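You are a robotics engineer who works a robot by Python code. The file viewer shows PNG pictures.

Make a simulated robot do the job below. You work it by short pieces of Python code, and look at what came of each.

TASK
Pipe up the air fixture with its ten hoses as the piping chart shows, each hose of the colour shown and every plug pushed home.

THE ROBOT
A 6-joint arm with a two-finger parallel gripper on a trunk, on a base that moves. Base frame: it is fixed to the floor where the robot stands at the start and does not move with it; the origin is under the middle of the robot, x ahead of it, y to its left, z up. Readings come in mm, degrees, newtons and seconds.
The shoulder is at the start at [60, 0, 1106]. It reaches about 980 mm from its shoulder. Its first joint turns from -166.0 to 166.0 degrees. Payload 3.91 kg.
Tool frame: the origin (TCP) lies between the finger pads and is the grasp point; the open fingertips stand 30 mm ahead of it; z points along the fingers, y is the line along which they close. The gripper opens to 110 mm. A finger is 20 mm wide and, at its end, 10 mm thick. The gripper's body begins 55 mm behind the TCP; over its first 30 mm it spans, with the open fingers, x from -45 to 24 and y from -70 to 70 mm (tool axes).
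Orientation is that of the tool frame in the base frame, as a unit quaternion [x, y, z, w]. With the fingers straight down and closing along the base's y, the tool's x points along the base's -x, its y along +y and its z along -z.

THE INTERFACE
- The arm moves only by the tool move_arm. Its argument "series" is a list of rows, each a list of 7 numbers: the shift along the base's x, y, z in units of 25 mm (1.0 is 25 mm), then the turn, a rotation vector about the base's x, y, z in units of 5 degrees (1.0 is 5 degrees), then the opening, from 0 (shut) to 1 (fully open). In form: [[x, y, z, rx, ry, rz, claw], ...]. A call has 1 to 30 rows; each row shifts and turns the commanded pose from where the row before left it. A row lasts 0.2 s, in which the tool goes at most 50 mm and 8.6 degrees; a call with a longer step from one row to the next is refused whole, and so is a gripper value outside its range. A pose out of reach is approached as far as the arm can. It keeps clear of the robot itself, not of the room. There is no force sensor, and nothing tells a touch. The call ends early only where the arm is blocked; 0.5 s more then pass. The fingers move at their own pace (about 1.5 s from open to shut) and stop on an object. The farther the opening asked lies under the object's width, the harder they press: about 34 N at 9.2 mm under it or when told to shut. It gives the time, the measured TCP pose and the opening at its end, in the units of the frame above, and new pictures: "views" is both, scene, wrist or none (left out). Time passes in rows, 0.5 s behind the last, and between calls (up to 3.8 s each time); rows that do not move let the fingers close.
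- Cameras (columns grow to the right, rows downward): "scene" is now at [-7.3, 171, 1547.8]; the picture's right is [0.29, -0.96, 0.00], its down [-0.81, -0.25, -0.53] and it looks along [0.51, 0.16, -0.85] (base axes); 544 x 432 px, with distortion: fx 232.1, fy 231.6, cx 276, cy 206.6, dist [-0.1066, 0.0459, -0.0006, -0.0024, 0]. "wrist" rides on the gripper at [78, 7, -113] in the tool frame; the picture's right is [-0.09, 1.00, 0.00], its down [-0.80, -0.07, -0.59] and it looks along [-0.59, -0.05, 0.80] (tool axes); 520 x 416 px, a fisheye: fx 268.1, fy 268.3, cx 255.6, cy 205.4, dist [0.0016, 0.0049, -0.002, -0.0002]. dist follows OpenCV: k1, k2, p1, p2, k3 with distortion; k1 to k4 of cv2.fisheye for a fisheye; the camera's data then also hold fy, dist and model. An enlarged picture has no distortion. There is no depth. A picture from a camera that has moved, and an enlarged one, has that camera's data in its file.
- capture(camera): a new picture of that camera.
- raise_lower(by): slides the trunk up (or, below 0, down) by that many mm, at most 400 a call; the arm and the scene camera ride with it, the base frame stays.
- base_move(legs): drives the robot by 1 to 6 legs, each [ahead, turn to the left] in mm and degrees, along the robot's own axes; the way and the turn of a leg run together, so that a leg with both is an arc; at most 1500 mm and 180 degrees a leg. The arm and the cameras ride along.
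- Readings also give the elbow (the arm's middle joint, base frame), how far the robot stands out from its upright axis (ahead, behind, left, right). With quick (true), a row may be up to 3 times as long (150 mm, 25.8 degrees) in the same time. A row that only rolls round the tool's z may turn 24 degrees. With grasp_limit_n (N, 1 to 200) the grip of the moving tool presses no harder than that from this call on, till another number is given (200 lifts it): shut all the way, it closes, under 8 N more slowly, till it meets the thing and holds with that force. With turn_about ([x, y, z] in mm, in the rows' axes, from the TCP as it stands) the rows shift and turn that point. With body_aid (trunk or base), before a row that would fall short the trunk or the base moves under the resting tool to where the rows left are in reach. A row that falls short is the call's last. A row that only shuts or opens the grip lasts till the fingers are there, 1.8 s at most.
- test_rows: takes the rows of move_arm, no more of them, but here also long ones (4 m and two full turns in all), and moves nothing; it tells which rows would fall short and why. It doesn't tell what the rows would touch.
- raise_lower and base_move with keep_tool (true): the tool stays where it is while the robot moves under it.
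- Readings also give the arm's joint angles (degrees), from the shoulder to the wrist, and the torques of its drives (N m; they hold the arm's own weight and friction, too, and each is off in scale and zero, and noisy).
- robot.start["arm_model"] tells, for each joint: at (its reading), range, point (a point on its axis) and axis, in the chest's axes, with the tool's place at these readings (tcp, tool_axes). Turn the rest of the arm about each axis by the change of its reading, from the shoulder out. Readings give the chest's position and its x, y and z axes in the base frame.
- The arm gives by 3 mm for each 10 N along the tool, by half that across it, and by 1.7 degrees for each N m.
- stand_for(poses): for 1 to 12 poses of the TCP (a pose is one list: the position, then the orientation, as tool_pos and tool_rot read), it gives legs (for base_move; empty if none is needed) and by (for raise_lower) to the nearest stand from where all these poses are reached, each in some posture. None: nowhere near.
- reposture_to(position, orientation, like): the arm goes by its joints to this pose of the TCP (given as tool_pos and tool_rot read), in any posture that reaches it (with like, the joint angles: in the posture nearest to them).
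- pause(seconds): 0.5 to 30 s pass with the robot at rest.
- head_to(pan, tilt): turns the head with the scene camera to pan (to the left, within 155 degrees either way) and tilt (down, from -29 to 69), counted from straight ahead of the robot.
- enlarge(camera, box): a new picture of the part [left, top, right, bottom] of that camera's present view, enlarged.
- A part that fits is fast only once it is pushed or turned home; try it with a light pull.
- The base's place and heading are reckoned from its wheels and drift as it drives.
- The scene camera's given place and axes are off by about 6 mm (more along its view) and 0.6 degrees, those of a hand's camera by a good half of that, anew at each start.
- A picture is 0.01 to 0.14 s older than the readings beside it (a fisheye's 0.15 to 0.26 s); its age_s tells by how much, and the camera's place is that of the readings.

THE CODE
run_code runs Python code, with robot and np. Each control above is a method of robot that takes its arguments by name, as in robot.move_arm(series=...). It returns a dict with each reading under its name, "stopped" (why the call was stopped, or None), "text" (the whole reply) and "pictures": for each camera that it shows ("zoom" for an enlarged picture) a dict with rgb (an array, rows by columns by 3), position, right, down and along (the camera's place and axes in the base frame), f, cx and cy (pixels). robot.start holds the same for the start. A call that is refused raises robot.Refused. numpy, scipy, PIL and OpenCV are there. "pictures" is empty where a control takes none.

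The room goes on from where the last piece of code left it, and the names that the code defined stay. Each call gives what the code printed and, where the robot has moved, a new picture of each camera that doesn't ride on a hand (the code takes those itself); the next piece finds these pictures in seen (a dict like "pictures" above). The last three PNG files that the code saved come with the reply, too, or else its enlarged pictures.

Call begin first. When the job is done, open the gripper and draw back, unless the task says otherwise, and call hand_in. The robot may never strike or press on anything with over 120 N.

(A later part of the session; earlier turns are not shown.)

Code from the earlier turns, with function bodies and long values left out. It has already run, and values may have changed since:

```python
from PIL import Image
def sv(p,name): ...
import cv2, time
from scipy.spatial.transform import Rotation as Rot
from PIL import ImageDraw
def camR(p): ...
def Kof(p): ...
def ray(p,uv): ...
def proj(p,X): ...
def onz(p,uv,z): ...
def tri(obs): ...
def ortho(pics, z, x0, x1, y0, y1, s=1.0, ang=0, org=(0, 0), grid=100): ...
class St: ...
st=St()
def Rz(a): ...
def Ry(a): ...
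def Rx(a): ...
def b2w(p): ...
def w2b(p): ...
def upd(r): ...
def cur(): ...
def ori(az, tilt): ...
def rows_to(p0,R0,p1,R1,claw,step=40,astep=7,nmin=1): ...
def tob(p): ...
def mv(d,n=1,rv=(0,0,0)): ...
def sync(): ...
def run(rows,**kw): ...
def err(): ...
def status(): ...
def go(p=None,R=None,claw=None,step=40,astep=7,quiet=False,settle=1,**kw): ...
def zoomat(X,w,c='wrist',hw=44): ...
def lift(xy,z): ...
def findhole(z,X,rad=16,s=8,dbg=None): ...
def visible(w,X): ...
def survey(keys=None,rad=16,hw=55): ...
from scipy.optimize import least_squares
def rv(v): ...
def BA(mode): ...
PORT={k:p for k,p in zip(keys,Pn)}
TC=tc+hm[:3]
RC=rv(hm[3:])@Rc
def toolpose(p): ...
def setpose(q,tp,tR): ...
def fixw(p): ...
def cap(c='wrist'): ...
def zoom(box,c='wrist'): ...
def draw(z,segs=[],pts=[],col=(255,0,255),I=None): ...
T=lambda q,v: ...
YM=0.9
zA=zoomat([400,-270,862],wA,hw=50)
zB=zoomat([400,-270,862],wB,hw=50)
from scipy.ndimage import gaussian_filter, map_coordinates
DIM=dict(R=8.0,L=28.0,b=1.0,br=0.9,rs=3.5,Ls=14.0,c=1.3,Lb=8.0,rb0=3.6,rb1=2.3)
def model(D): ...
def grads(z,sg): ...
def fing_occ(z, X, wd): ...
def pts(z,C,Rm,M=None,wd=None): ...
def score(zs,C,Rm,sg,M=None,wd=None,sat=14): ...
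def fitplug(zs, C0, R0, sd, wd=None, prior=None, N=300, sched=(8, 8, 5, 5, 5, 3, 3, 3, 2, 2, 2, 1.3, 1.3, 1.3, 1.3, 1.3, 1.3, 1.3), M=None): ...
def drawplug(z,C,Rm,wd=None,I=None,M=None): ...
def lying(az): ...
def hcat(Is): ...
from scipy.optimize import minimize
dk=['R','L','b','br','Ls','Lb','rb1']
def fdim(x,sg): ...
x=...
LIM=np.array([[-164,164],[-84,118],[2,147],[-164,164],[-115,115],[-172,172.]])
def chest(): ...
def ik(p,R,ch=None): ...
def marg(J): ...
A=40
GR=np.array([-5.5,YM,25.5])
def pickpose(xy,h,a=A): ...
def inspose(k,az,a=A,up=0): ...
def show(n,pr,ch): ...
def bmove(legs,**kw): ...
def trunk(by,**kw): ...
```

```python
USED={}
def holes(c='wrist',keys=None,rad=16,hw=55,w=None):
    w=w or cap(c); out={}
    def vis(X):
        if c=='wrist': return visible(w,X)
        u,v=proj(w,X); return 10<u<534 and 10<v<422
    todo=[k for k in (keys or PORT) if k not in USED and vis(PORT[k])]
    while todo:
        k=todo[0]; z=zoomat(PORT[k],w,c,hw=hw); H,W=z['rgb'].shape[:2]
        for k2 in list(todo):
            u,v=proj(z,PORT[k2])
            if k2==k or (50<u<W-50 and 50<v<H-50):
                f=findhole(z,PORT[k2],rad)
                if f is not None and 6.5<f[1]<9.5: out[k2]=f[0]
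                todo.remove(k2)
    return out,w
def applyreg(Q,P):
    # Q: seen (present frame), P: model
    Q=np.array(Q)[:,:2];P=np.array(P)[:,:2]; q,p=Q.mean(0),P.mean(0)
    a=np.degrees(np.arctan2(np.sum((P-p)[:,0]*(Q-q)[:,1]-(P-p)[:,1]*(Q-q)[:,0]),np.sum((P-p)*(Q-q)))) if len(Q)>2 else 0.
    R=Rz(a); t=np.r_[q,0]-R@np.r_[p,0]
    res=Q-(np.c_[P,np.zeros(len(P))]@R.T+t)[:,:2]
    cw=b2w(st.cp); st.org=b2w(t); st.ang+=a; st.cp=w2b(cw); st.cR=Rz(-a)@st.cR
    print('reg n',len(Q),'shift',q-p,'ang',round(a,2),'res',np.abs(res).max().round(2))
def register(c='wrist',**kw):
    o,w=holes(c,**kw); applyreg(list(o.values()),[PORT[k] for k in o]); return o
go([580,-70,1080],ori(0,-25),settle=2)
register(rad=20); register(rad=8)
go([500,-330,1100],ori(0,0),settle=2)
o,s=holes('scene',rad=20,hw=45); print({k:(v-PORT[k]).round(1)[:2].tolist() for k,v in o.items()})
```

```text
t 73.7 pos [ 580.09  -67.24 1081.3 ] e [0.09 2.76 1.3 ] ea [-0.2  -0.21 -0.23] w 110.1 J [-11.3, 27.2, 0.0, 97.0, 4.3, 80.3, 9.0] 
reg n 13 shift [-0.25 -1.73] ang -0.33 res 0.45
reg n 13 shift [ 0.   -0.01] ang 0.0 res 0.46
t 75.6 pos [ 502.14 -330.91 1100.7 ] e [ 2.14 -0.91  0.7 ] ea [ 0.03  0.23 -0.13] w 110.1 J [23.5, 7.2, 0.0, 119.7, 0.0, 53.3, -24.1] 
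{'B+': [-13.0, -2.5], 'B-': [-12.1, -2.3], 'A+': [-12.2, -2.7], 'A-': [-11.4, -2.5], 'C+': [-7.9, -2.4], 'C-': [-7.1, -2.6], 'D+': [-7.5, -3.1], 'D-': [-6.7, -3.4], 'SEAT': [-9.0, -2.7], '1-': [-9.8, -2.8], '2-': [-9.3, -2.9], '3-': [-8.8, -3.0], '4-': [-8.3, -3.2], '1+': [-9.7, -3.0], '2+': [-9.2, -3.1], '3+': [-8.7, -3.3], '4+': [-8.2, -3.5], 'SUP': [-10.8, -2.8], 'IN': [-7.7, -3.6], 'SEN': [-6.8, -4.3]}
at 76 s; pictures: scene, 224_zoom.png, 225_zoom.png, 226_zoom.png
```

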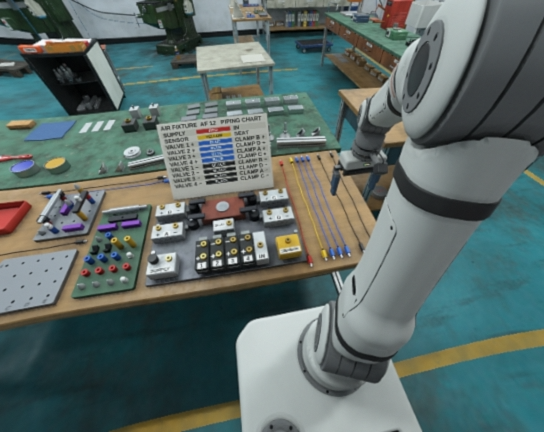

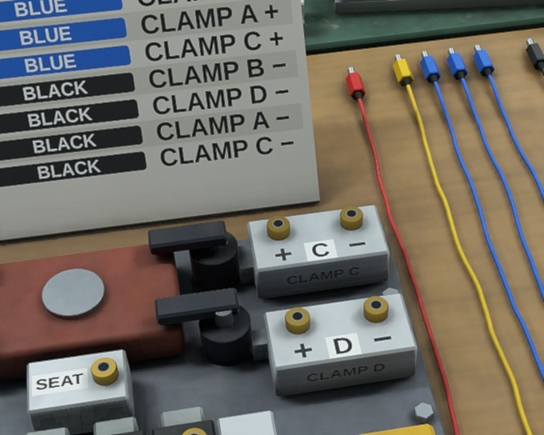

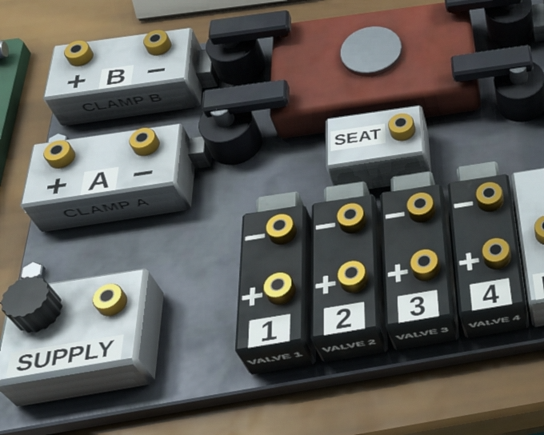

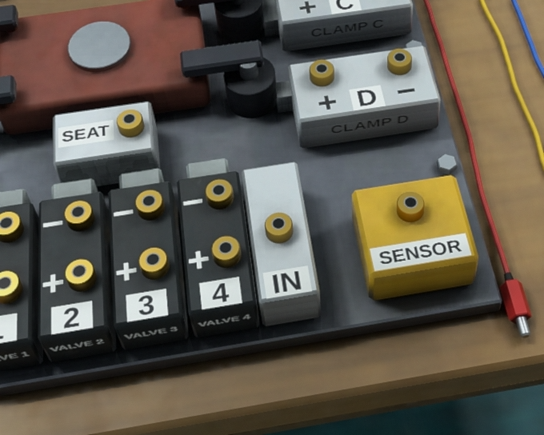

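```python
CRs=camR(s); dirs={k:((v-s['position'])/np.linalg.norm(v-s['position']))@CRs for k,v in o.items()}
def f(h):
    p=s['position']+CRs@h[:3]; R=CRs@rv(h[3:]); res=[]
    for k,d in dirs.items():
        c=(PORT[k]-p)@R; res+=list((c-d*np.linalg.norm(c))/.2)
    return np.r_[res,h[:3]/6,h[3:]/.6]
so=least_squares(f,np.zeros(6)); HS=so.x; print(HS,np.abs(so.fun[:-6]).max()*.2)
def fixs(p):
    q=tob(p); R=camR(q); q['position']=q['position']+R@HS[:3]; M=R@rv(HS[3:]); q['right'],q['down'],q['along']=M.T; return q
def cap(c='wrist'):
    p=robot.capture(camera=c)['pictures'][c]
    return fixw(p) if c=='wrist' else fixs(p)
def zoom(box,c='wrist'):
    p=robot.enlarge(camera=c,box=[int(round(b)) for b in box])['pictures']['zoom']
    return fixw(p) if c=='wrist' else fixs(p)
def topmap(x0=360,x1=1000,y0=-520,y1=380,z=852,s_=1.5,hw=60,cells=None):
    s=cap('scene'); zs=[s]
    xs=np.linspace(x0,x1,2*int(np.ceil((x1-x0)/330))+1)[1::2]; ys=np.linspace(y0,y1,2*int(np.ceil((y1-y0)/300))+1)[1::2]
    for x in xs[::-1]:
        for y in ys:
            u,v=proj(s,[x,y,z])
            if 0<u<544 and 0<v<432: zs.append(zoomat([x,y,z],s,'scene',hw=hw))
    return ortho(zs,z,x0,x1,y0,y1,s_,grid=50)
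go([420,-480,1150],ori(0,0),settle=2)
topmap(z=854.4).save('a.png')
```

```text
[-2.15  1.71  7.97  0.45 -0.15  0.59] 0.05011744862677858
t 77.1 pos [ 421.26 -479.97 1150.9 ] e [1.26 0.03 0.9 ] ea [ 0.03  0.23 -0.24] w 110.1 J [46.8, 6.7, 0.0, 111.7, -0.1, 61.8, -47.3]
at 77 s; pictures: scene, a.png
```

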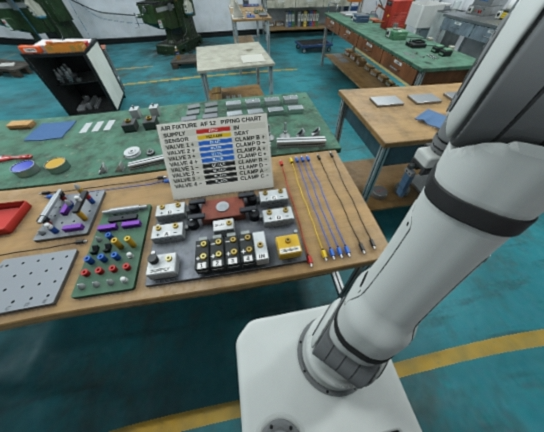

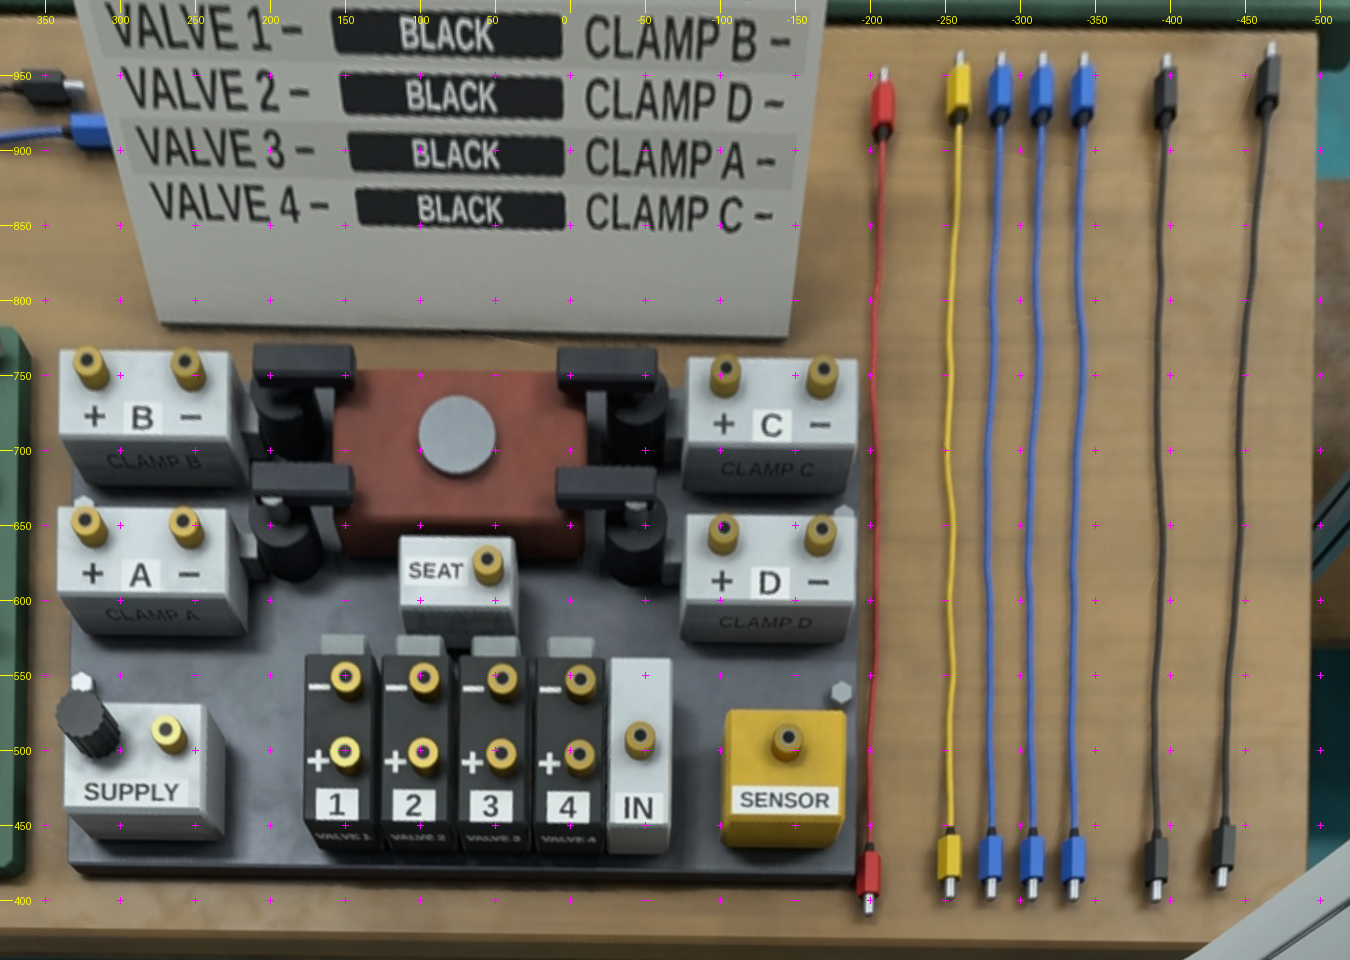

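```python
def aztilt(R,near=0):
    y=R[:,1]; az=np.degrees(np.arctan2(-y[0],y[1])); az+=360*np.round((near-az)/360)
    z=Rz(-az)@R[:,2]; return az,np.degrees(np.arctan2(z[0],-z[2]))
st.az=0
def curJ(): return np.array(st.r['joint angles'])[[0,1,3,4,5,6]]
def plan(wps,step=35,astep=6,ref=None):
    # waypoints: (position of the ref point, az, tilt)
    ref=GR if ref is None else ref
    az,tl=aztilt(st.cR,st.az); p=st.cp+st.cR@ref; dR=Rot.from_matrix(ori(az,tl).T@st.cR).as_rotvec(); out=[]
    for wi,(q,a2,t2) in enumerate(wps):
        q=p if q is None else np.array(q,float); a2=az if a2 is None else a2; t2=tl if t2 is None else t2
        ang=np.hypot(a2-az,t2-tl)
        n=int(max(1,np.ceil((np.linalg.norm(q-p)+np.radians(ang)*np.linalg.norm(ref))/step),np.ceil(ang/astep)))
        for u in np.arange(1,n+1)/n:
            R=ori(az+(a2-az)*u,tl+(t2-tl)*u)@Rot.from_rotvec(dR*(1-u)*(wi==0)).as_matrix(); out.append((p+(q-p)*u-R@ref,R))
        p,az,tl=q,a2,t2
    return out,az
def check(path,ch=None,J=None,verb=False):
    J=curJ() if J is None else J; worst=99;jump=0
    for p,R in path:
        s=ik(p,R,ch)
        if not s: return -99,0,J
        s=[x+np.r_[0,0,0,360*np.round((J[3]-x[3])/360),0,360*np.round((J[5]-x[5])/360)] for x in s]
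        J2=min(s,key=lambda x:np.abs(x-J).sum()); jump=max(jump,np.abs(J2-J).max()); J=J2; worst=min(worst,marg(J))
        if verb: print(p.round(0),J.round(0))
    return round(worst),round(jump),J.round(0)
def fly(wps,claw=None,step=35,astep=6,settle=2,force=False,ref=None,quiet=False,**kw):
    path,az=plan(wps,step,astep,ref); c=check(path)
    if (c[0]<1 or c[1]>45) and not force:
        check(path,verb=True); raise Exception('path check %s'%(c,))
    if claw is not None: st.claw=claw
    rows=[];p0,R0=st.cp,st.cR
    for p,R in path: rows+=rows_to(p0,R0,p,R,st.claw,49,8.4); p0,R0=p,R
    r=run(rows+[[0]*6+[st.claw]]*settle,**kw); st.az=az
    if not quiet: status()
    if r['stopped']: raise Exception('stopped')
    return r
for sgn in(1,-1):
    pa,_=plan([([700,-420,1050],sgn*90,-10),([946,-466,930],sgn*180-4,-50)]); print(sgn,check(pa))
```

```text
1 (-82, 29, array([  24.,   63.,   61.,   62.,   17., -254.]))
-1 (36, 8, array([ 24.,  63.,  61.,  62.,  17., 106.]))
at 77 s; pictures: none, as the robot has not moved
```

```python
def repost(q,az,tl,branch,ref=None):
    ref=GR if ref is None else ref
    R=ori(az,tl); p=np.array(q,float)-R@ref; J=ik(p,R)[branch]; assert marg(J)>1,J
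    like=[float(v) for v in (J[0],J[1],0,J[2],J[3],J[4],J[5])]
    r=upd(robot.reposture_to(position=[float(v) for v in b2w(p)],orientation=[float(v) for v in Rot.from_matrix(Rz(st.ang)@R).as_quat()],like=like))
    if r['stopped']: print(r['text'])
    upd(robot.pause(seconds=.5)); st.cp,st.cR,st.az=p,R,az; print('want',J.round(0)); status()
repost([780,-450,1080],176,-40,1)
fly([([946,-466,920],176,-50)],claw=0.36)
w=cap(); sv(w,'a.png')
def lookplug(xy,h,z0=854.4,sd=(3,.01,3,.01,5,.01),hw=44,w=None):
    w=w or cap(); C0=np.r_[xy[:2],z0]; z=zoomat(C0,w,hw=hw)
    C,Rm,s,mu=fitplug([z],C0,lying(h),sd,wd=st.r['width'])
    C2,Rm2,s2,mu2=fitplug([z],C,Rm,[.3,1.5,.3,3,1,4],wd=st.r['width'],sched=(3,3,2,2,2,1.3,1.3,1.3,1.3,1.3,1.3,1.3,1.3))
    hh=np.degrees(np.arctan2(Rm[1,2],Rm[0,2]))
    print('flat fit',C,round(hh,1),round(s,2),'free fit',C2,Rm2[:,2],round(s2,2),mu2)
    return C,hh,drawplug(z,C,Rm,st.r['width']),z
C,hh,I,z=lookplug([946,-466],-4,w=w); I.save('b.png')
```

```text
want [  28.   31.   91. -141.  -25.  -55.]
t 81.4 pos [ 767.84 -448.62 1101.9 ] e [-0.07 -0.36 -1.17] ea [-0.01 -0.15  0.04] w 110.1 J [27.9, 31.5, 0.0, 91.1, -140.7, -25.1, -55.8] 
t 83.4 pos [ 928.41 -465.3   942.7 ] e [-1.69 -1.31  2.1 ] ea [ 0.15  0.09 -0.19] w 39.3 J [23.6, 63.4, 0.0, 60.8, -116.4, -17.0, -75.7] 
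flat fit [ 941.51 -467.52  854.45] -3.6 0.57 free fit [ 940.45 -467.51  858.23] [ 1.   -0.06 -0.03] 0.6 [-0.06  3.78 -1.04  1.97  0.2  -0.23]
at 83 s; pictures: scene, a.png, b.png
```

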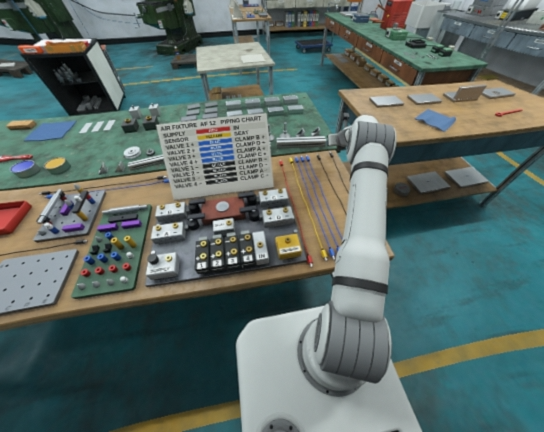

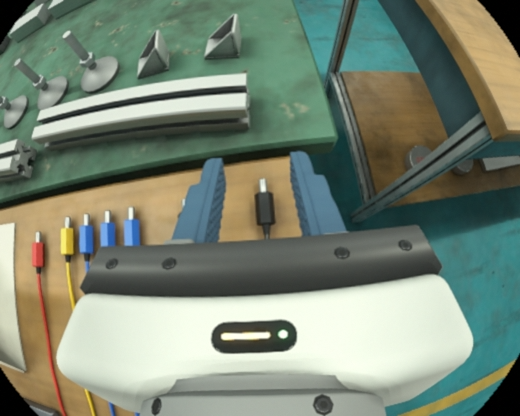

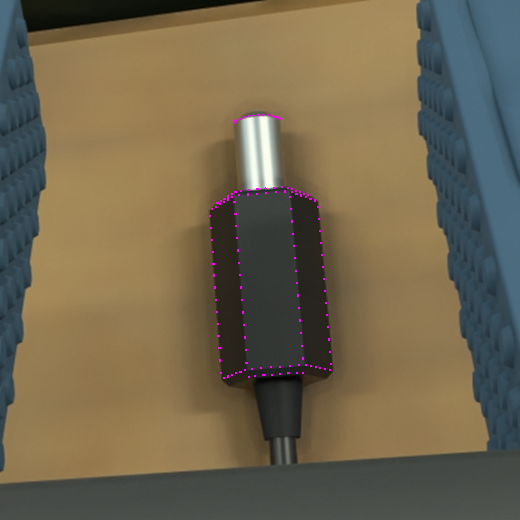

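```python
z1=z
fly([([941,-420,900],176,-50)],claw=.8,settle=4); w=cap(); z2=zoomat(C,w)
fly([([941,-500,900],176,-50)],claw=1,settle=4); w=cap(); z3=zoomat(C,w)
Is=[];ob=[]
for z in(z1,z2,z3):
    C2,Rm2,s2,mu2=fitplug([z],C+[0,0,2],lying(hh),[2,2,2,2,2,2],wd=None); print(C2,Rm2[:,2],s2,mu2,np.linalg.norm(C2-z['position'])); Is.append(drawplug(z,C2,Rm2)); ob.append((z,proj(z,C2)))
print(tri(ob)); hcat(Is).save('a.png')
```

```text
t 84.6 pos [ 924.91 -418.42  921.7 ] e [-0.19 -0.44  1.1 ] ea [ 0.15  0.09 -0.19] w 88.1 J [20.3, 61.8, 0.0, 67.8, -97.6, -12.9, -93.0] 
t 86.1 pos [ 923.78 -500.97  922.8 ] e [-1.33 -2.98  2.2 ] ea [ 0.15  0.09 -0.19] w 109.8 J [26.4, 67.0, 0.0, 56.5, -116.5, -19.4, -77.2] 
[ 940.79 -467.52  857.1 ] [ 1.   -0.06 -0.01] 0.5468038937130778 [-0.04  0.65 -0.71  0.71  0.12 -0.25] 223.39316008775327
[ 941.87 -467.44  854.33] [ 1.   -0.06  0.  ] 0.5296655148349988 [ 0.1  -2.12  0.35 -0.07  0.08  0.73] 212.2304573780481
[ 941.53 -468.57  856.27] [ 1.   -0.06 -0.01] 0.5230362368612644 [-1.05 -0.18  0.09  0.49  0.29  0.22] 208.9840611796614
(array([ 942.19, -467.76,  852.66]), [np.float64(0.5), np.float64(0.1), np.float64(0.4)])
at 86 s; pictures: scene, a.png
```

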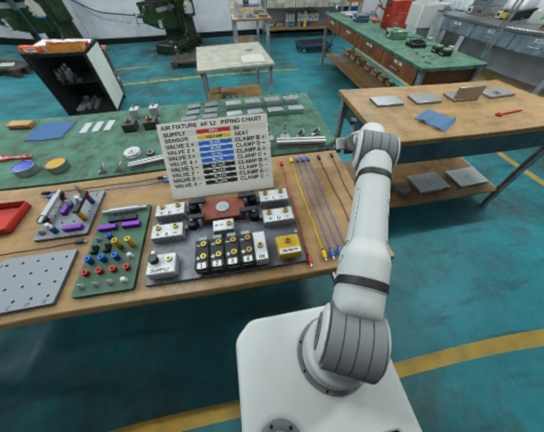

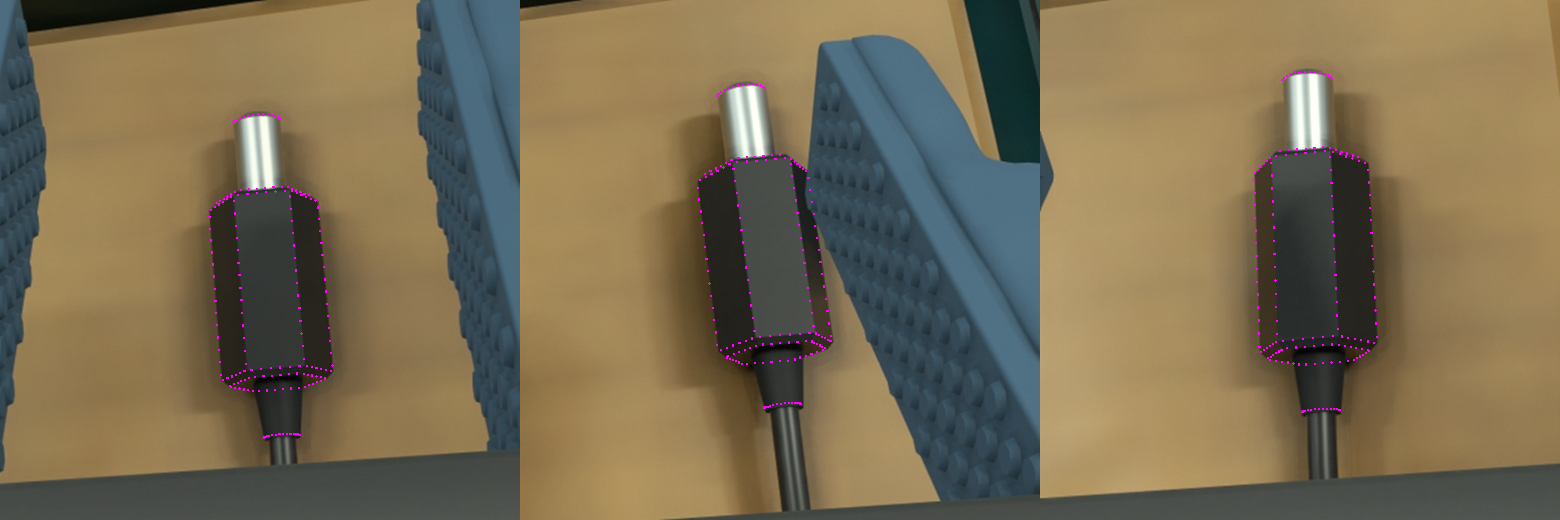

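```python
DIM.update(b=0.75,br=0.85,Lb=8.1,rb1=2.45); MOD=model(DIM)
def here(w=None):
    w=w or cap(); return w['tp']+w['tR']@GR
def nudge(d,settle=1,claw=None):
    return go(st.cp+np.array(d,float),claw=claw,settle=settle,quiet=True)
def hvec(h): return Rz(h)@np.array([1.,0,0])
tgt=np.array([941.6,-467.7,854.6])-3*hvec(hh)
fly([(tgt+[0,0,18],180+hh,-50)],claw=0.27,settle=3)
w=cap(); C,hh2,I,z=lookplug(C,hh,w=w); tgt=C-3*hvec(hh2); d=tgt+[0,0,18]-here(w); print(d)
nudge(d+[0,0,-13]); w=cap(); d=tgt-here(w); print(d)
nudge(d); w=cap(); print(tgt-here(w)); status()
C_,hh2,I,z=lookplug(C,hh,w=w); I.save('a.png'); print('in tool',(C_-w['tp'])@w['tR'])
```

```text
t 87.4 pos [ 922.53 -464.37  893.3 ] e [-0.17  1.23  0.1 ] ea [0.12 0.1  0.03] w 29.3 J [24.0, 67.0, 0.0, 61.6, -101.9, -16.3, -91.4] 
flat fit [ 942.04 -467.09  854.26] -3.6 0.46 free fit [ 942.31 -467.09  853.59] [ 1.   -0.06 -0.  ] 0.47 [ 0.02 -0.67  0.26  0.07 -0.05  0.22]
[ 2.14 -1.39  0.1 ]
[-1.36  0.83 -4.35]
[ 0.21 -0.45 -1.98]
t 88.8 pos [ 923.62 -464.91  876.5 ] e [0.14 1.26 0.55] ea [ 0.09 -0.05  0.04] w 29.3 J [24.0, 69.2, 0.0, 59.9, -99.8, -16.2, -93.6] 
flat fit [ 940.61 -466.49  854.31] -3.5 0.49 free fit [ 940.91 -466.49  853.52] [ 1.   -0.06  0.  ] 0.5 [ 0.02 -0.78  0.3  -0.09  0.03 -0.04]
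in tool [-5.84  0.83 28.1 ]
at 89 s; pictures: scene, a.png
```

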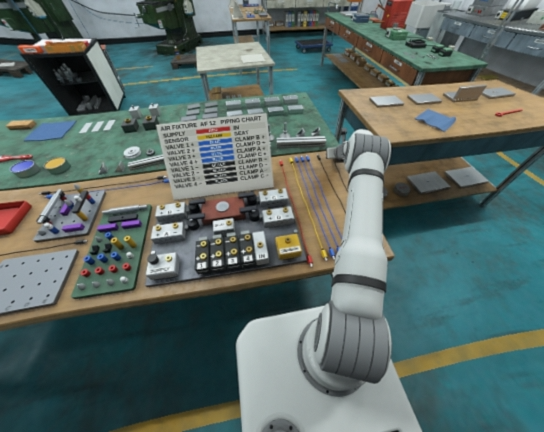

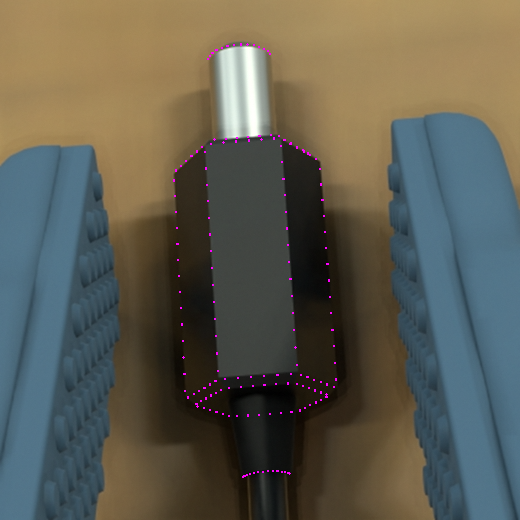

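```python
def dtool(a=A): return np.array([np.sin(np.radians(a)),0,np.cos(np.radians(a))])
def Rtool(a=A,roll=0):
    d=dtool(a); x=np.array([0,1.,0]); return np.array([x,np.cross(d,x),d]).T@Rz(roll)
def inhand(C0=None,R0=None,sd=(.5,2.5,2.5,4,1.5,4),show=True,z=None,prior=None):
    C0=GR+3*dtool() if C0 is None else C0
    if z is None:
        w=cap(); z=zoomat(T(w,C0),w)
    best=None
    for R_ in ([Rtool(A,0),Rtool(A,30)] if R0 is None else [R0]):
        f=fitplug([z],T(z,C0),z['tR']@R_,sd,wd=st.r['width'],prior=prior)
        if best is None or f[2]>best[2]: best=f
    C,Rm,s,mu=best; Ct=(C-z['tp'])@z['tR']; Rt=z['tR'].T@Rm
    a=np.degrees(np.arctan2(Rt[0,2],Rt[2,2])); dd=Ct-GR
    print('in hand',Ct,'along/below',round(dd@dtool(),1),round(-dd@dtool(A+90),1),'a',round(a,1),'side',round(np.degrees(Rt[1,2]),1),'roll',round(np.degrees(np.arcsin(Rt[1,1])),1),'s',round(s,2),'w',st.r['width'])
    return Ct,Rt,drawplug(z,C,Rm,st.r['width']),z
print(st.r['joint torques'])
nudge([0,0,-2.2],settle=2); status(); print(st.r['joint torques'])
Ct,Rt,I1,z=inhand(R0=Rtool())
def grip(claw,n=3,**kw):
    st.claw=claw; r=run([[0]*6+[claw]]*n,**kw); return r
grip(0); status()
Ct,Rt,I2,z=inhand()
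nudge([0,0,25],settle=2); status()
Ct,Rt,I3,z=inhand()
hcat([I1,I2,I3]).save('a.png')
```

```text
[1.15, -27.34, -0.59, -7.68, 0.14, 0.04, 0.16]
t 89.5 pos [ 923.52 -464.88  876.5 ] e [0.05 1.28 2.75] ea [ 0.05 -0.3   0.04] w 29.3 J [24.0, 69.3, 0.0, 59.9, -98.8, -16.3, -94.7] 
[1.45, -24.73, -0.36, -5.58, -0.01, 0.28, 0.0]
in hand [-5.46  0.86 28.6 ] along/below 2.4 2.0 a 39.7 side -0.1 roll -0.0 s 0.5 w 29.3
t 90.7 pos [ 923.82 -465.28  875.4 ] e [0.34 0.88 1.65] ea [-0.03 -0.13 -0.02] w 14.4 J [24.0, 69.2, 0.0, 59.9, -99.3, -16.3, -94.2] 
in hand [-5.34  0.45 29.53] along/below 3.2 2.5 a 40.3 side 0.3 roll -2.6 s 0.47 w 14.4
t 91.6 pos [ 923.92 -466.35  899.  ] e [ 0.44 -0.19  0.25] ea [0.14 0.2  0.04] w 14.4 J [24.0, 67.1, 0.0, 60.6, -105.6, -16.6, -87.6] 
in hand [-5.31  0.77 29.5 ] along/below 3.2 2.4 a 40.0 side -0.0 roll -0.1 s 0.56 w 14.4
at 92 s; pictures: scene, a.png
```

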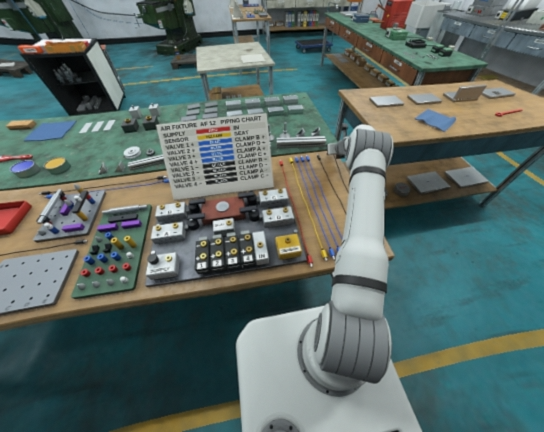

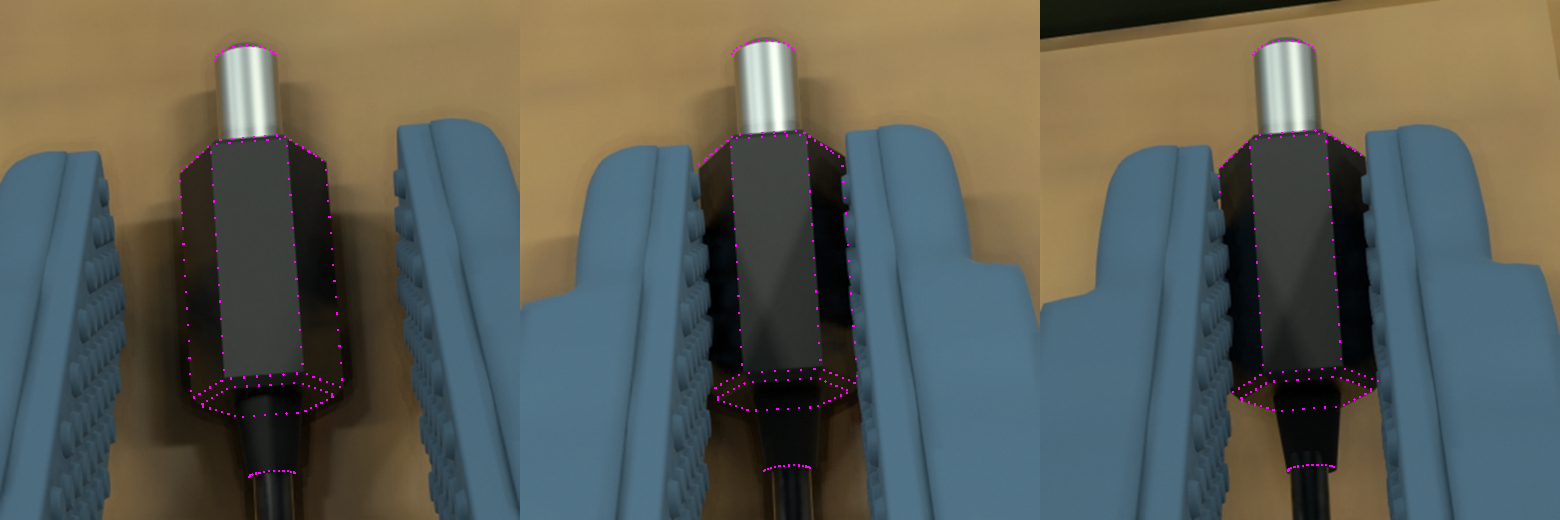

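```python
TIP=DIM['L']/2+DIM['Ls']
st.Ct,st.Rt=Ct,Rt
def tipt(): return st.Ct+st.Rt[:,2]*TIP
P=PORT['C-']
fly([([850,-420,960],165,-35),([740,-300,1020],125,10),(P+[0,-40,80],90,40),(P+[0,0,20],90,40)],ref=tipt(),step=25,astep=5,settle=3)
w=cap(); z=zoomat(T(w,tipt()),w,hw=60); s=cap('scene'); zs=zoomat(P+[0,0,20],s,'scene',hw=45)
Ct,Rt,I3,z_=inhand(st.Ct,st.Rt)
hcat([Image.fromarray(w['rgb']),draw(z,pts=[P,T(z,tipt())]),I3]).save('a.png'); draw(zs,pts=[P,T(z,tipt())]).resize((1088,1088)).save('b.png')
```

```text
[ 907. -458.  912.] [  23.   63.   67. -107.  -14.  -85.]
[ 892. -450.  926.] [  23.   59.   72. -113.  -13.  -78.]
[ 876. -441.  940.] [  22.   55.   76. -123.  -12.  -67.]
[ 860. -433.  954.] [  22.   52.   79. -135.  -11.  -54.]
[ 844. -425.  967.] [  21.   49.   82. -148.  -12.  -40.]
[ 829. -417.  981.] [  21.   46.   85. -159.  -13.  -27.]
[ 813. -409.  994.] [  20.   43.   88. -168.  -15.  -17.]
[ 807. -399. 1001.] [  19.   42.   87. -178.  -20.   -3.]
[ 802. -389. 1008.] [  17.   41.   86. -184.  -25.    6.]
[ 796. -379. 1014.] [  16.   41.   85. -186.  -30.   12.]
[ 791. -369. 1021.] [  15.   40.   84. -187.  -36.   16.]
[ 785. -360. 1027.] [  15.   40.   82. -187.  -41.   20.]
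[ 780. -351. 1033.] [  14.   40.   80. -186.  -46.   23.]
[ 774. -342. 1039.] [  13.   40.   79. -185.  -51.   25.]
[ 769. -334. 1045.] [  13.   40.   77. -184.  -56.   28.]
[ 763. -326. 1051.] [  13.   41.   75. -182.  -61.   30.]
[ 757. -318. 1056.] [  13.   41.   74. -180.  -65.   32.]
[ 751. -311. 1061.] [  13.   41.   73. -178.  -68.   34.]
[ 745. -304. 1066.] [  13.   41.   72. -176.  -72.   36.]
[ 739. -297. 1071.] [  14.   41.   72. -173.  -75.   38.]
[ 736. -289. 1068.] [  14.   42.   72. -171.  -76.   41.]
[ 734. -281. 1065.] [  14.   42.   72. -168.  -77.   43.]
[ 731. -274. 1062.] [  14.   42.   73. -165.  -78.   46.]
[ 727. -266. 1059.] [  15.   42.   74. -162.  -78.   48.]
[ 724. -259. 1056.] [  15.   42.   75. -159.  -78.   49.]
[ 720. -251. 1052.] [  16.   42.   77. -155.  -77.   51.]
[ 715. -244. 1048.] [  16.   41.   80. -152.  -76.   52.]
[ 711. -236. 1044.] [  17.   41.   82. -148.  -75.   52.]
[ 706. -229. 1040.] [  17.   40.   85. -144.  -73.   52.]
[ 700. -221. 1036.] [  18.   39.   89. -140.  -72.   52.]
[ 700. -208. 1016.] [  16.   40.   90. -139.  -69.   51.]
[ 700. -194.  996.] [  15.   42.   92. -138.  -67.   50.]
[ 700. -181.  976.] [  14.   43.   93. -136.  -64.   49.]
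Traceback (most recent call last):
  File "code31", line 6, in <module>
    fly([([850,-420,960],165,-35),([740,-300,1020],125,10),(P+[0,-40,80],90,40),(P+[0,0,20],90,40)],ref=tipt(),step=25,astep=5,settle=3)
    ~~~^^^^^^^^^^^^^^^^^^^^^^^^^^^^^^^^^^^^^^^^^^^^^^^^^^^^^^^^^^^^^^^^^^^^^^^^^^^^^^^^^^^^^^^^^^^^^^^^^^^^^^^^^^^^^^^^^^^^^^^^^^^^^^^^^
  File "code26", line 31, in fly
    check(path,verb=True); raise Exception('path check %s'%(c,))
                           ^^^^^^^^^^^^^^^^^^^^^^^^^^^^^^^^^^^^^
Exception: path check (-23, 14, array([  14.,   43.,   93., -136.,  -64.,   49.]))
at 92 s; pictures: none, as the robot has not moved
```

```python
import itertools
def auto(poss,az1,tl1,ref=None,step=25,astep=5,tail=[],top=3):
    az0,tl0=aztilt(st.cR,st.az); n=len(poss); res=[]
    fr=[0,.25,.5,.75,1]
    seqs=list(itertools.combinations_with_replacement(fr,n-1))
    if len(seqs)>15: seqs=[seqs[i] for i in np.linspace(0,len(seqs)-1,15).astype(int)]
    for fa in seqs:
        for ft in seqs:
            wps=[(p,az0+(az1-az0)*a,tl0+(tl1-tl0)*t) for p,a,t in zip(poss,list(fa)+[1],list(ft)+[1])]
            pa,_=plan(wps+tail,50,10,ref); c=check(pa)
            lin=np.arange(1,n)/n
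            res.append((min(c[0],15)-max(0,c[1]-22)*.5-5*(np.abs(np.array(fa)-lin).sum()+np.abs(np.array(ft)-lin).sum()),c,wps))
    res.sort(key=lambda x:-x[0])
    for r_ in res[:top]: print(r_[1],[(round(a),round(t)) for p,a,t in r_[2]])
    return res[0][2]+tail
wps=auto([[850,-430,960],[740,-320,1020],P+[0,-40,80]],90,40,ref=tipt(),tail=[(P+[0,0,20],90,40)])
```

```text
(41, 17, array([  14.,   43.,   93.,   44.,   64., -131.])) [(176, -50), (133, -28), (90, 40)]
(20, 17, array([  14.,   43.,   93.,   44.,   64., -131.])) [(176, -50), (176, -50), (90, 40)]
(21, 38, array([  14.,   43.,   93.,   44.,   64., -131.])) [(176, -50), (90, -5), (90, 40)]
at 92 s; pictures: none, as the robot has not moved
```

```python
def slerp(Ra,Rb,u): return Rot.from_rotvec(Rot.from_matrix(Rb@Ra.T).as_rotvec()*u).as_matrix()@Ra
def angb(Ra,Rb): return np.degrees(Rot.from_matrix(Rb@Ra.T).magnitude())
def plan2(wps,step=35,astep=6,ref=None,start=None):
    # waypoints (pos of ref, R or None); None: the turn is spread along the way
    ref=GR if ref is None else ref; cp,cR=start or (st.cp,st.cR)
    Ps=[cp+cR@ref]; 
    for q,_ in wps: Ps.append(Ps[-1] if q is None else np.array(q,float))
    Rs=[cR]+[R for _,R in wps]
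    if Rs[-1] is None: Rs[-1]=[R for R in Rs if R is not None][-1]
    s=np.r_[0,np.cumsum(np.linalg.norm(np.diff(Ps,axis=0),axis=1)+1e-3)]; kn=[i for i,R in enumerate(Rs) if R is not None]
    for a,b in zip(kn,kn[1:]):
        for i in range(a+1,b): Rs[i]=slerp(Rs[a],Rs[b],(s[i]-s[a])/(s[b]-s[a]))
    out=[]
    for i in range(1,len(Ps)):
        ang=angb(Rs[i-1],Rs[i]); n=int(max(1,np.ceil((np.linalg.norm(Ps[i]-Ps[i-1])+np.radians(ang)*np.linalg.norm(ref))/step),np.ceil(ang/astep)))
        for u in np.arange(1,n+1)/n:
            R=slerp(Rs[i-1],Rs[i],u); out.append((Ps[i-1]+(Ps[i]-Ps[i-1])*u-R@ref,R))
    return out
def fly(wps,claw=None,step=35,astep=6,settle=2,force=False,ref=None,quiet=False,dry=False,**kw):
    wps=[(w_[0],ori(w_[1],w_[2])) if len(w_)==3 else w_ for w_ in wps]
    path=plan2(wps,step,astep,ref); c=check(path,verb=dry==2)
    if dry: print(c); return c
    if (c[0]<1 or c[1]>45) and not force:
        check(path,verb=True); raise Exception('path check %s'%(c,))
    if claw is not None: st.claw=claw
    rows=[];p0,R0=st.cp,st.cR
    for p,R in path: rows+=rows_to(p0,R0,p,R,st.claw,49,8.4); p0,R0=p,R
    r=run(rows+[[0]*6+[st.claw]]*settle,**kw)
    if not quiet: status()
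    if r['stopped']: raise Exception('stopped')
    return r
wps=[([870,-440,940],st.cR),([760,-340,1010],None),(P+[0,-50,80],90,40),(P+[0,0,20],90,40)]
fly(wps,ref=tipt(),dry=2)
```

```text
[ 899. -459.  915.] [  24.   61.   70.  -92.  -16. -102.]
[ 874. -451.  931.] [  25.   57.   78.  -83.  -17. -112.]
[ 849. -444.  947.] [  25.   52.   85.  -75.  -17. -120.]
[ 824. -436.  963.] [  25.   48.   91.  -70.  -18. -125.]
[ 816. -426.  972.] [  24.   45.   92.  -83.  -15. -108.]
[ 808. -416.  981.] [  24.   43.   93. -101.  -14.  -85.]
[ 800. -407.  990.] [  23.   42.   93. -121.  -15.  -60.]
[ 792. -397.  999.] [  22.   40.   93. -136.  -17.  -40.]
[ 784. -388. 1008.] [  22.   39.   93. -147.  -21.  -25.]
[ 776. -379. 1017.] [  21.   37.   92. -153.  -25.  -14.]
[ 769. -371. 1025.] [  21.   36.   91. -157.  -30.   -5.]
[ 762. -363. 1034.] [  20.   36.   90. -159.  -35.    1.]
[ 754. -355. 1042.] [  20.   35.   89. -160.  -40.    7.]
[ 747. -347. 1050.] [  20.   35.   88. -160.  -44.   12.]
[ 740. -339. 1057.] [  20.   34.   88. -160.  -49.   17.]
[ 736. -328. 1056.] [  20.   35.   87. -159.  -52.   21.]
[ 733. -317. 1055.] [  19.   35.   86. -158.  -56.   26.]
[ 729. -305. 1054.] [  19.   36.   85. -156.  -59.   29.]
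[ 726. -295. 1052.] [  19.   37.   85. -155.  -61.   33.]
[ 722. -284. 1050.] [  19.   37.   85. -153.  -64.   37.]
[ 718. -273. 1048.] [  19.   38.   85. -151.  -66.   40.]
[ 714. -262. 1045.] [  19.   38.   85. -148.  -68.   43.]
[ 709. -252. 1043.] [  19.   39.   86. -146.  -70.   46.]
[ 705. -241. 1040.] [  18.   39.   87. -143.  -71.   49.]
[ 700. -231. 1036.] [  18.   40.   88. -140.  -73.   52.]
[ 700. -214. 1016.] [  17.   41.   90. -139.  -70.   51.]
[ 700. -198.  996.] [  15.   42.   91. -138.  -67.   50.]
[ 700. -181.  976.] [  14.   43.   93. -136.  -64.   49.]
(4, 24, array([  14.,   43.,   93., -136.,  -64.,   49.]))
at 92 s; pictures: none, as the robot has not moved
```

```python
fly(wps,ref=tipt(),step=25,astep=5,settle=3)
w=cap(); z=zoomat(T(w,tipt()),w,hw=60); s=cap('scene'); zs=zoomat(P+[0,0,20],s,'scene',hw=45)
Ct,Rt,I3,z_=inhand(st.Ct,st.Rt)
hcat([Image.fromarray(w['rgb']),draw(z,pts=[P,T(z,tipt())]),I3]).save('a.png'); draw(zs,pts=[P,T(z,tipt())]).resize((1088,1088)).save('b.png')
```

```text
t 99.5 pos [ 701.15 -180.6   975.8 ] e [ 0.79  0.4  -0.53] ea [-0.18 -0.2  -0.15] w 14.4 J [13.8, 43.0, 0.0, 92.8, -136.2, -63.8, 48.6] 
in hand [-4.88  0.9  28.99] along/below 3.1 1.8 a 40.5 side -0.5 roll 0.8 s 0.53 w 14.4
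at 100 s; pictures: scene, a.png, b.png
```

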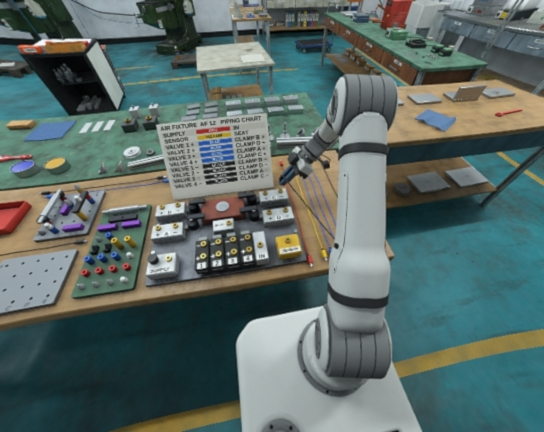

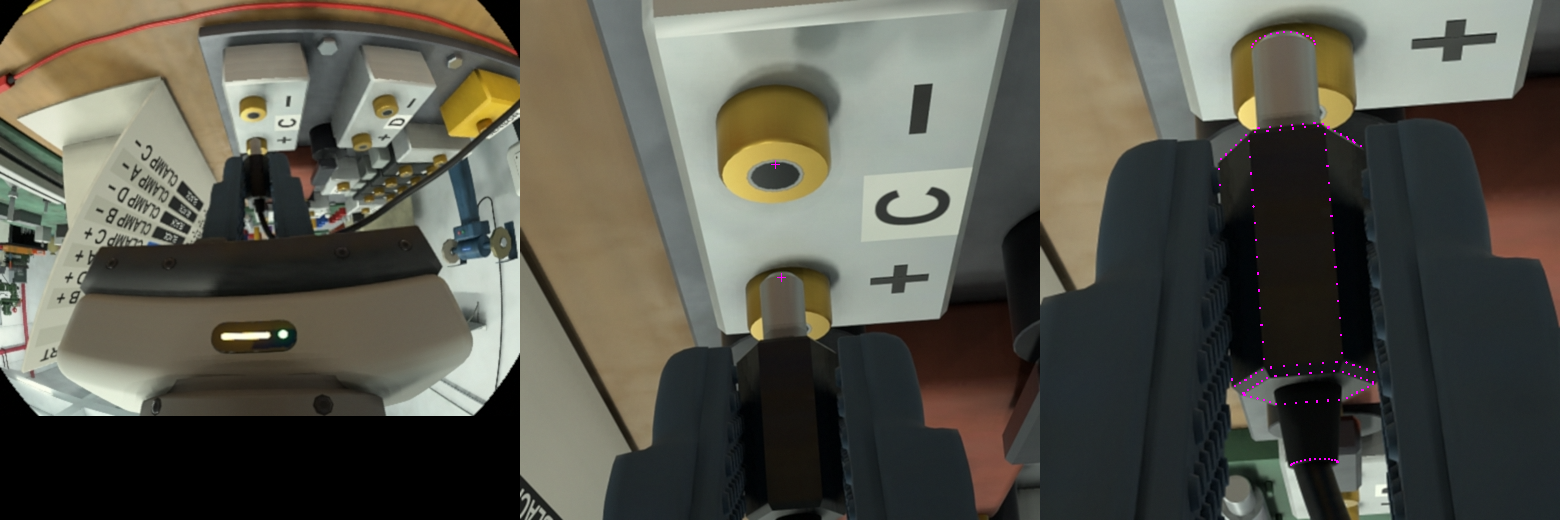

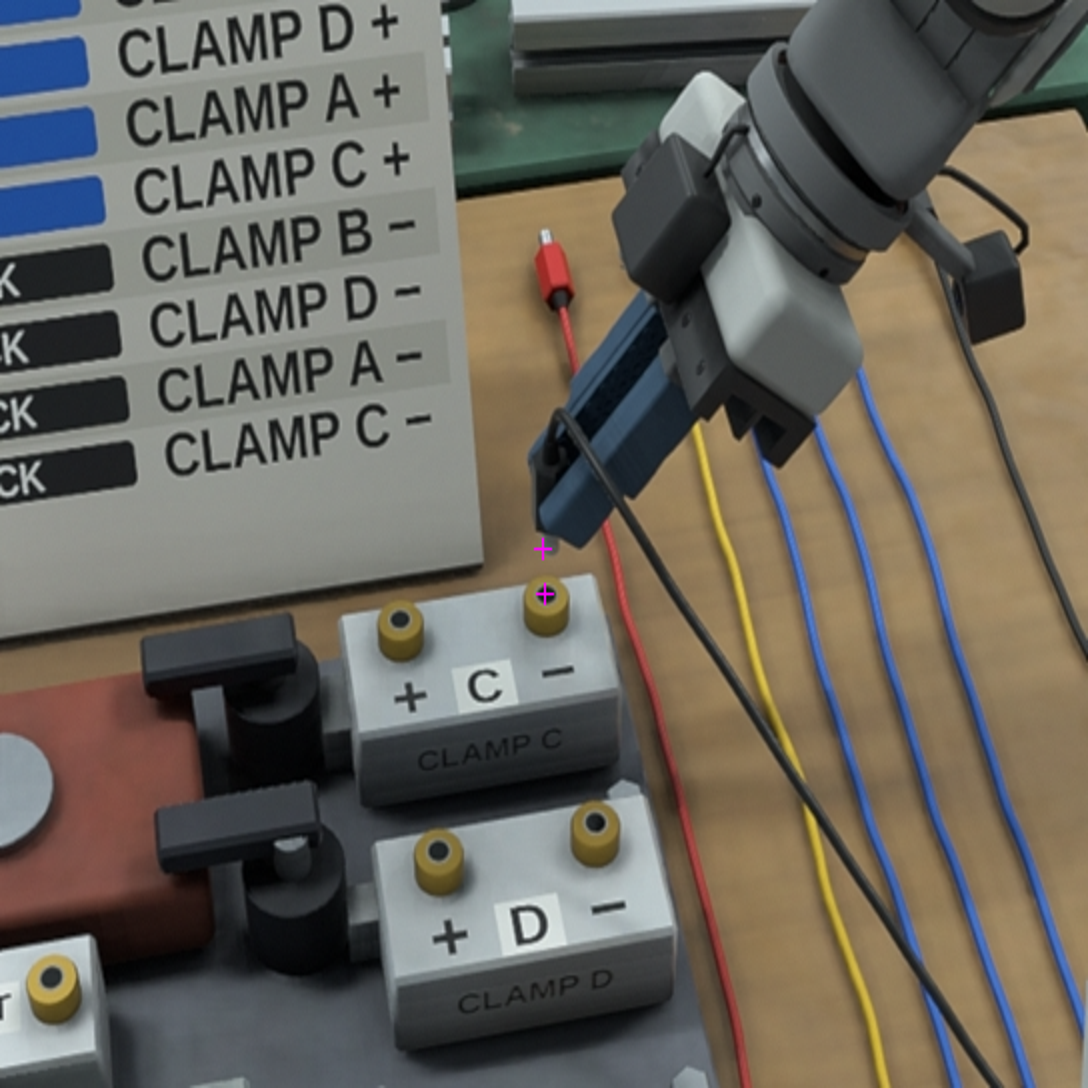

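```python
def circ_edges(z,C,r,rng_=5,n=90,sg=1.0):
    a=np.arange(n)*2*np.pi/n; E=np.c_[np.cos(a),np.sin(a),0*a]
    uv=proj(z,C+r*E); t=proj(z,C+r*E+.01*np.c_[-E[:,1],E[:,0],0*a])-uv; t/=np.linalg.norm(t,axis=1)[:,None]; nn=np.c_[t[:,1],-t[:,0]]
    k=('b',sg)
    if k not in z: z[k]=cv2.GaussianBlur(z['rgb'].astype(np.float32),(0,0),sg)
    s=np.arange(-rng_,rng_+.01,.25); Q=(uv[:,None]+nn[:,None]*s[None,:,None]).astype(np.float32)
    pr=np.stack([map_coordinates(z[k][...,c],[Q[...,1],Q[...,0]],order=3,mode='nearest') for c in range(3)],-1)
    g=np.linalg.norm(pr[:,4:]-pr[:,:-4],axis=-1); ss=s[2:-2]; i=g.argmax(1); ok=(i>0)&(i<len(ss)-1); i=np.clip(i,1,len(ss)-2); ar=np.arange(n)
    g0,g1,g2=g[ar,i-1],g[ar,i],g[ar,i+1]; off=ss[i]+.125*(g0-g2)/(g0-2*g1+g2-1e-9)
    ok&=g1>5
    return E,uv+nn*off[:,None],nn,ok,g1
RO=9.0
def ringfit(z,C,free_r=False,dbg=False):
    C=np.array(C,float); C0=C.copy(); r=RO
    for rg in(6,3,2.5):
        E,q,nn,ok,g=circ_edges(z,C,r,rg)
        def f(x):
            Cc=np.r_[x[:2],C0[2]] if free_r else x; rr=x[2] if free_r else RO
            return ((proj(z,Cc+rr*E)-q)*nn).sum(1)[ok]
        so=least_squares(f,np.r_[C[:2],r] if free_r else C,loss='cauchy',f_scale=.3)
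        if free_r: C=np.r_[so.x[:2],C0[2]]; r=so.x[2]
        else: C=so.x
    return C,r,np.median(np.abs(so.fun)),(np.abs(so.fun)<.6).sum()
def pnp(w,o,sp=1.5,sr=.15):
    dirs={k:((v-w['position'])/np.linalg.norm(v-w['position']))@camR(w) for k,v in o.items()}
    def f(x):
        tp=w['tp']+x[:3]; tR=rv(x[3:])@w['tR']; p=tp+tR@TC; R=tR@RC; res=[]
        for k,d in dirs.items():
            c=(PORT[k]-p)@R; res+=list((c-d*np.linalg.norm(c))/.12)
        return np.r_[res,x[:3]/sp,x[3:]/sr]
    so=least_squares(f,np.zeros(6),loss='soft_l1'); print('pnp',list(o),so.x,np.abs(so.fun[:-6]).max().round(1))
    return w['tp']+so.x[:3],rv(so.x[3:])@w['tR']
o,w=holes(rad=8,hw=44,w=w); print({k:(v-PORT[k]).round(1)[:2].tolist() for k,v in o.items()})
tp,tR=pnp(w,o)
for k in o:
    zz=setpose(zoomat(PORT[k],w),tp,tR); print(k,ringfit(zz,PORT[k],True)[0]-PORT[k],ringfit(zz,PORT[k],True)[1:],ringfit(zz,PORT[k])[0]-PORT[k])
print('tip-port',tp+tR@tipt()-P, tp+tR@(Ct+Rt[:,2]*TIP)-P)
sv(zz,'a.png')
```

```text
{'C-': [0.4, 3.1], 'D+': [-0.0, 3.4], 'D-': [-0.3, 3.1]}
pnp ['C-', 'D+', 'D-'] [-0.29 -1.91 -0.77  0.02  0.05  0.09] 0.5
C- [-0.03 -0.55  0.  ] (np.float64(8.743909109741331), np.float64(0.09560808057710482), np.int64(73)) [ 0.13  4.01 -2.95]
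D+ [ 0.3 -0.7  0. ] (np.float64(8.755459222162278), np.float64(0.06357808566927643), np.int64(60)) [-2.25  5.35 -2.81]
D- [ 0.34 -0.68  0.  ] (np.float64(8.721208225613234), np.float64(0.102373480875343), np.int64(58)) [-2.61  4.33 -3.22]
tip-port [-0.17 -0.65 19.1 ] [-0.07 -1.55 19.22]
at 100 s; pictures: a.png
```

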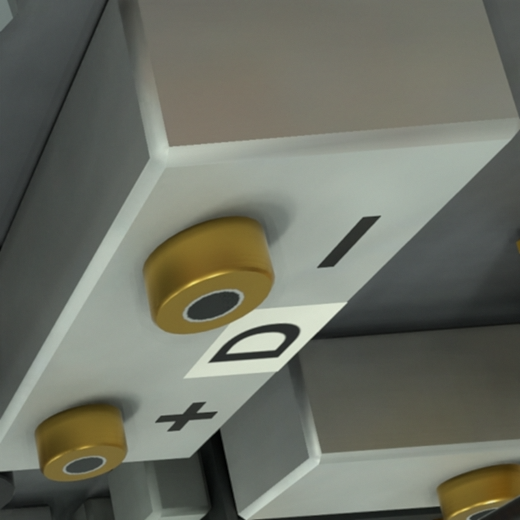

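```python
RO=8.74; RZ=-0.3
def rel(k,w=None,usepnp=True,scene=False):
    # tip minus port, from the wrist camera
    w=w or cap(); P=PORT[k]; z=zoomat((P+T(w,st.Ct)*1.0)/2-[0,0,3],w,hw=46)
    g=P+st.off
    best=None
    for dv in([0,0,0],[0,0,1.],[0,0,-1.]):
        f=ringfit(z,g+[0,0,RZ]+dv)
        if best is None or f[3]>best[3]: best=f
    Pr=best[0]-[0,0,RZ]; tip=T(z,tipt()); out=tip-Pr
    print('ring',out,'n',best[3],'off',Pr-P)
    if usepnp:
        o,_=holes(keys=[q for q in PORT if q!=k and np.linalg.norm(PORT[q]-w['position'])<300],rad=8,hw=50,w=w)
        if len(o)>=2:
            tp,tR=pnp(w,o); print('   by pnp',tp+tR@tipt()-P)
    I=drawplug(z,T(z,st.Ct),z['tR']@st.Rt,st.r['width']); a=np.linspace(0,6.283,25); E=np.c_[np.cos(a),np.sin(a),0*a]
    D=ImageDraw.Draw(I)
    for u,v in proj(z,best[0]+RO*E): D.ellipse([u-.7,v-.7,u+.7,v+.7],fill=(0,255,0))
    st.off=Pr-P
    return out,I,z
st.off=np.array([0.3,1.9,.8])
d,I1,z=rel('C-',usepnp=False)
nudge([-d[0],-d[1],4-d[2]],settle=2); status()
d,I2,z=rel('C-')
s=cap('scene'); zs=zoomat(P+[0,0,10],s,'scene',hw=22)
hcat([I1,I2,Image.fromarray(zs['rgb'])]).save('a.png')
```

```text
ring [-0.15 -0.03 18.77] n 74 off [0.41 1.25 1.14]
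t 100.8 pos [ 700.34 -180.88  961.5 ] e [-0.17  0.09 -0.06] ea [-0.18 -0.2  -0.15] w 14.4 J [13.8, 44.4, 0.0, 92.8, -135.7, -62.8, 47.5] 
ring [0.01 0.04 4.74] n 72 off [0.36 0.96 0.51]
pnp ['D+', 'D-'] [-0.57 -0.96 -0.51  0.07 -0.    0.08] 0.4
   by pnp [-0.24  0.11  4.83]
at 102 s; pictures: scene, a.png
```

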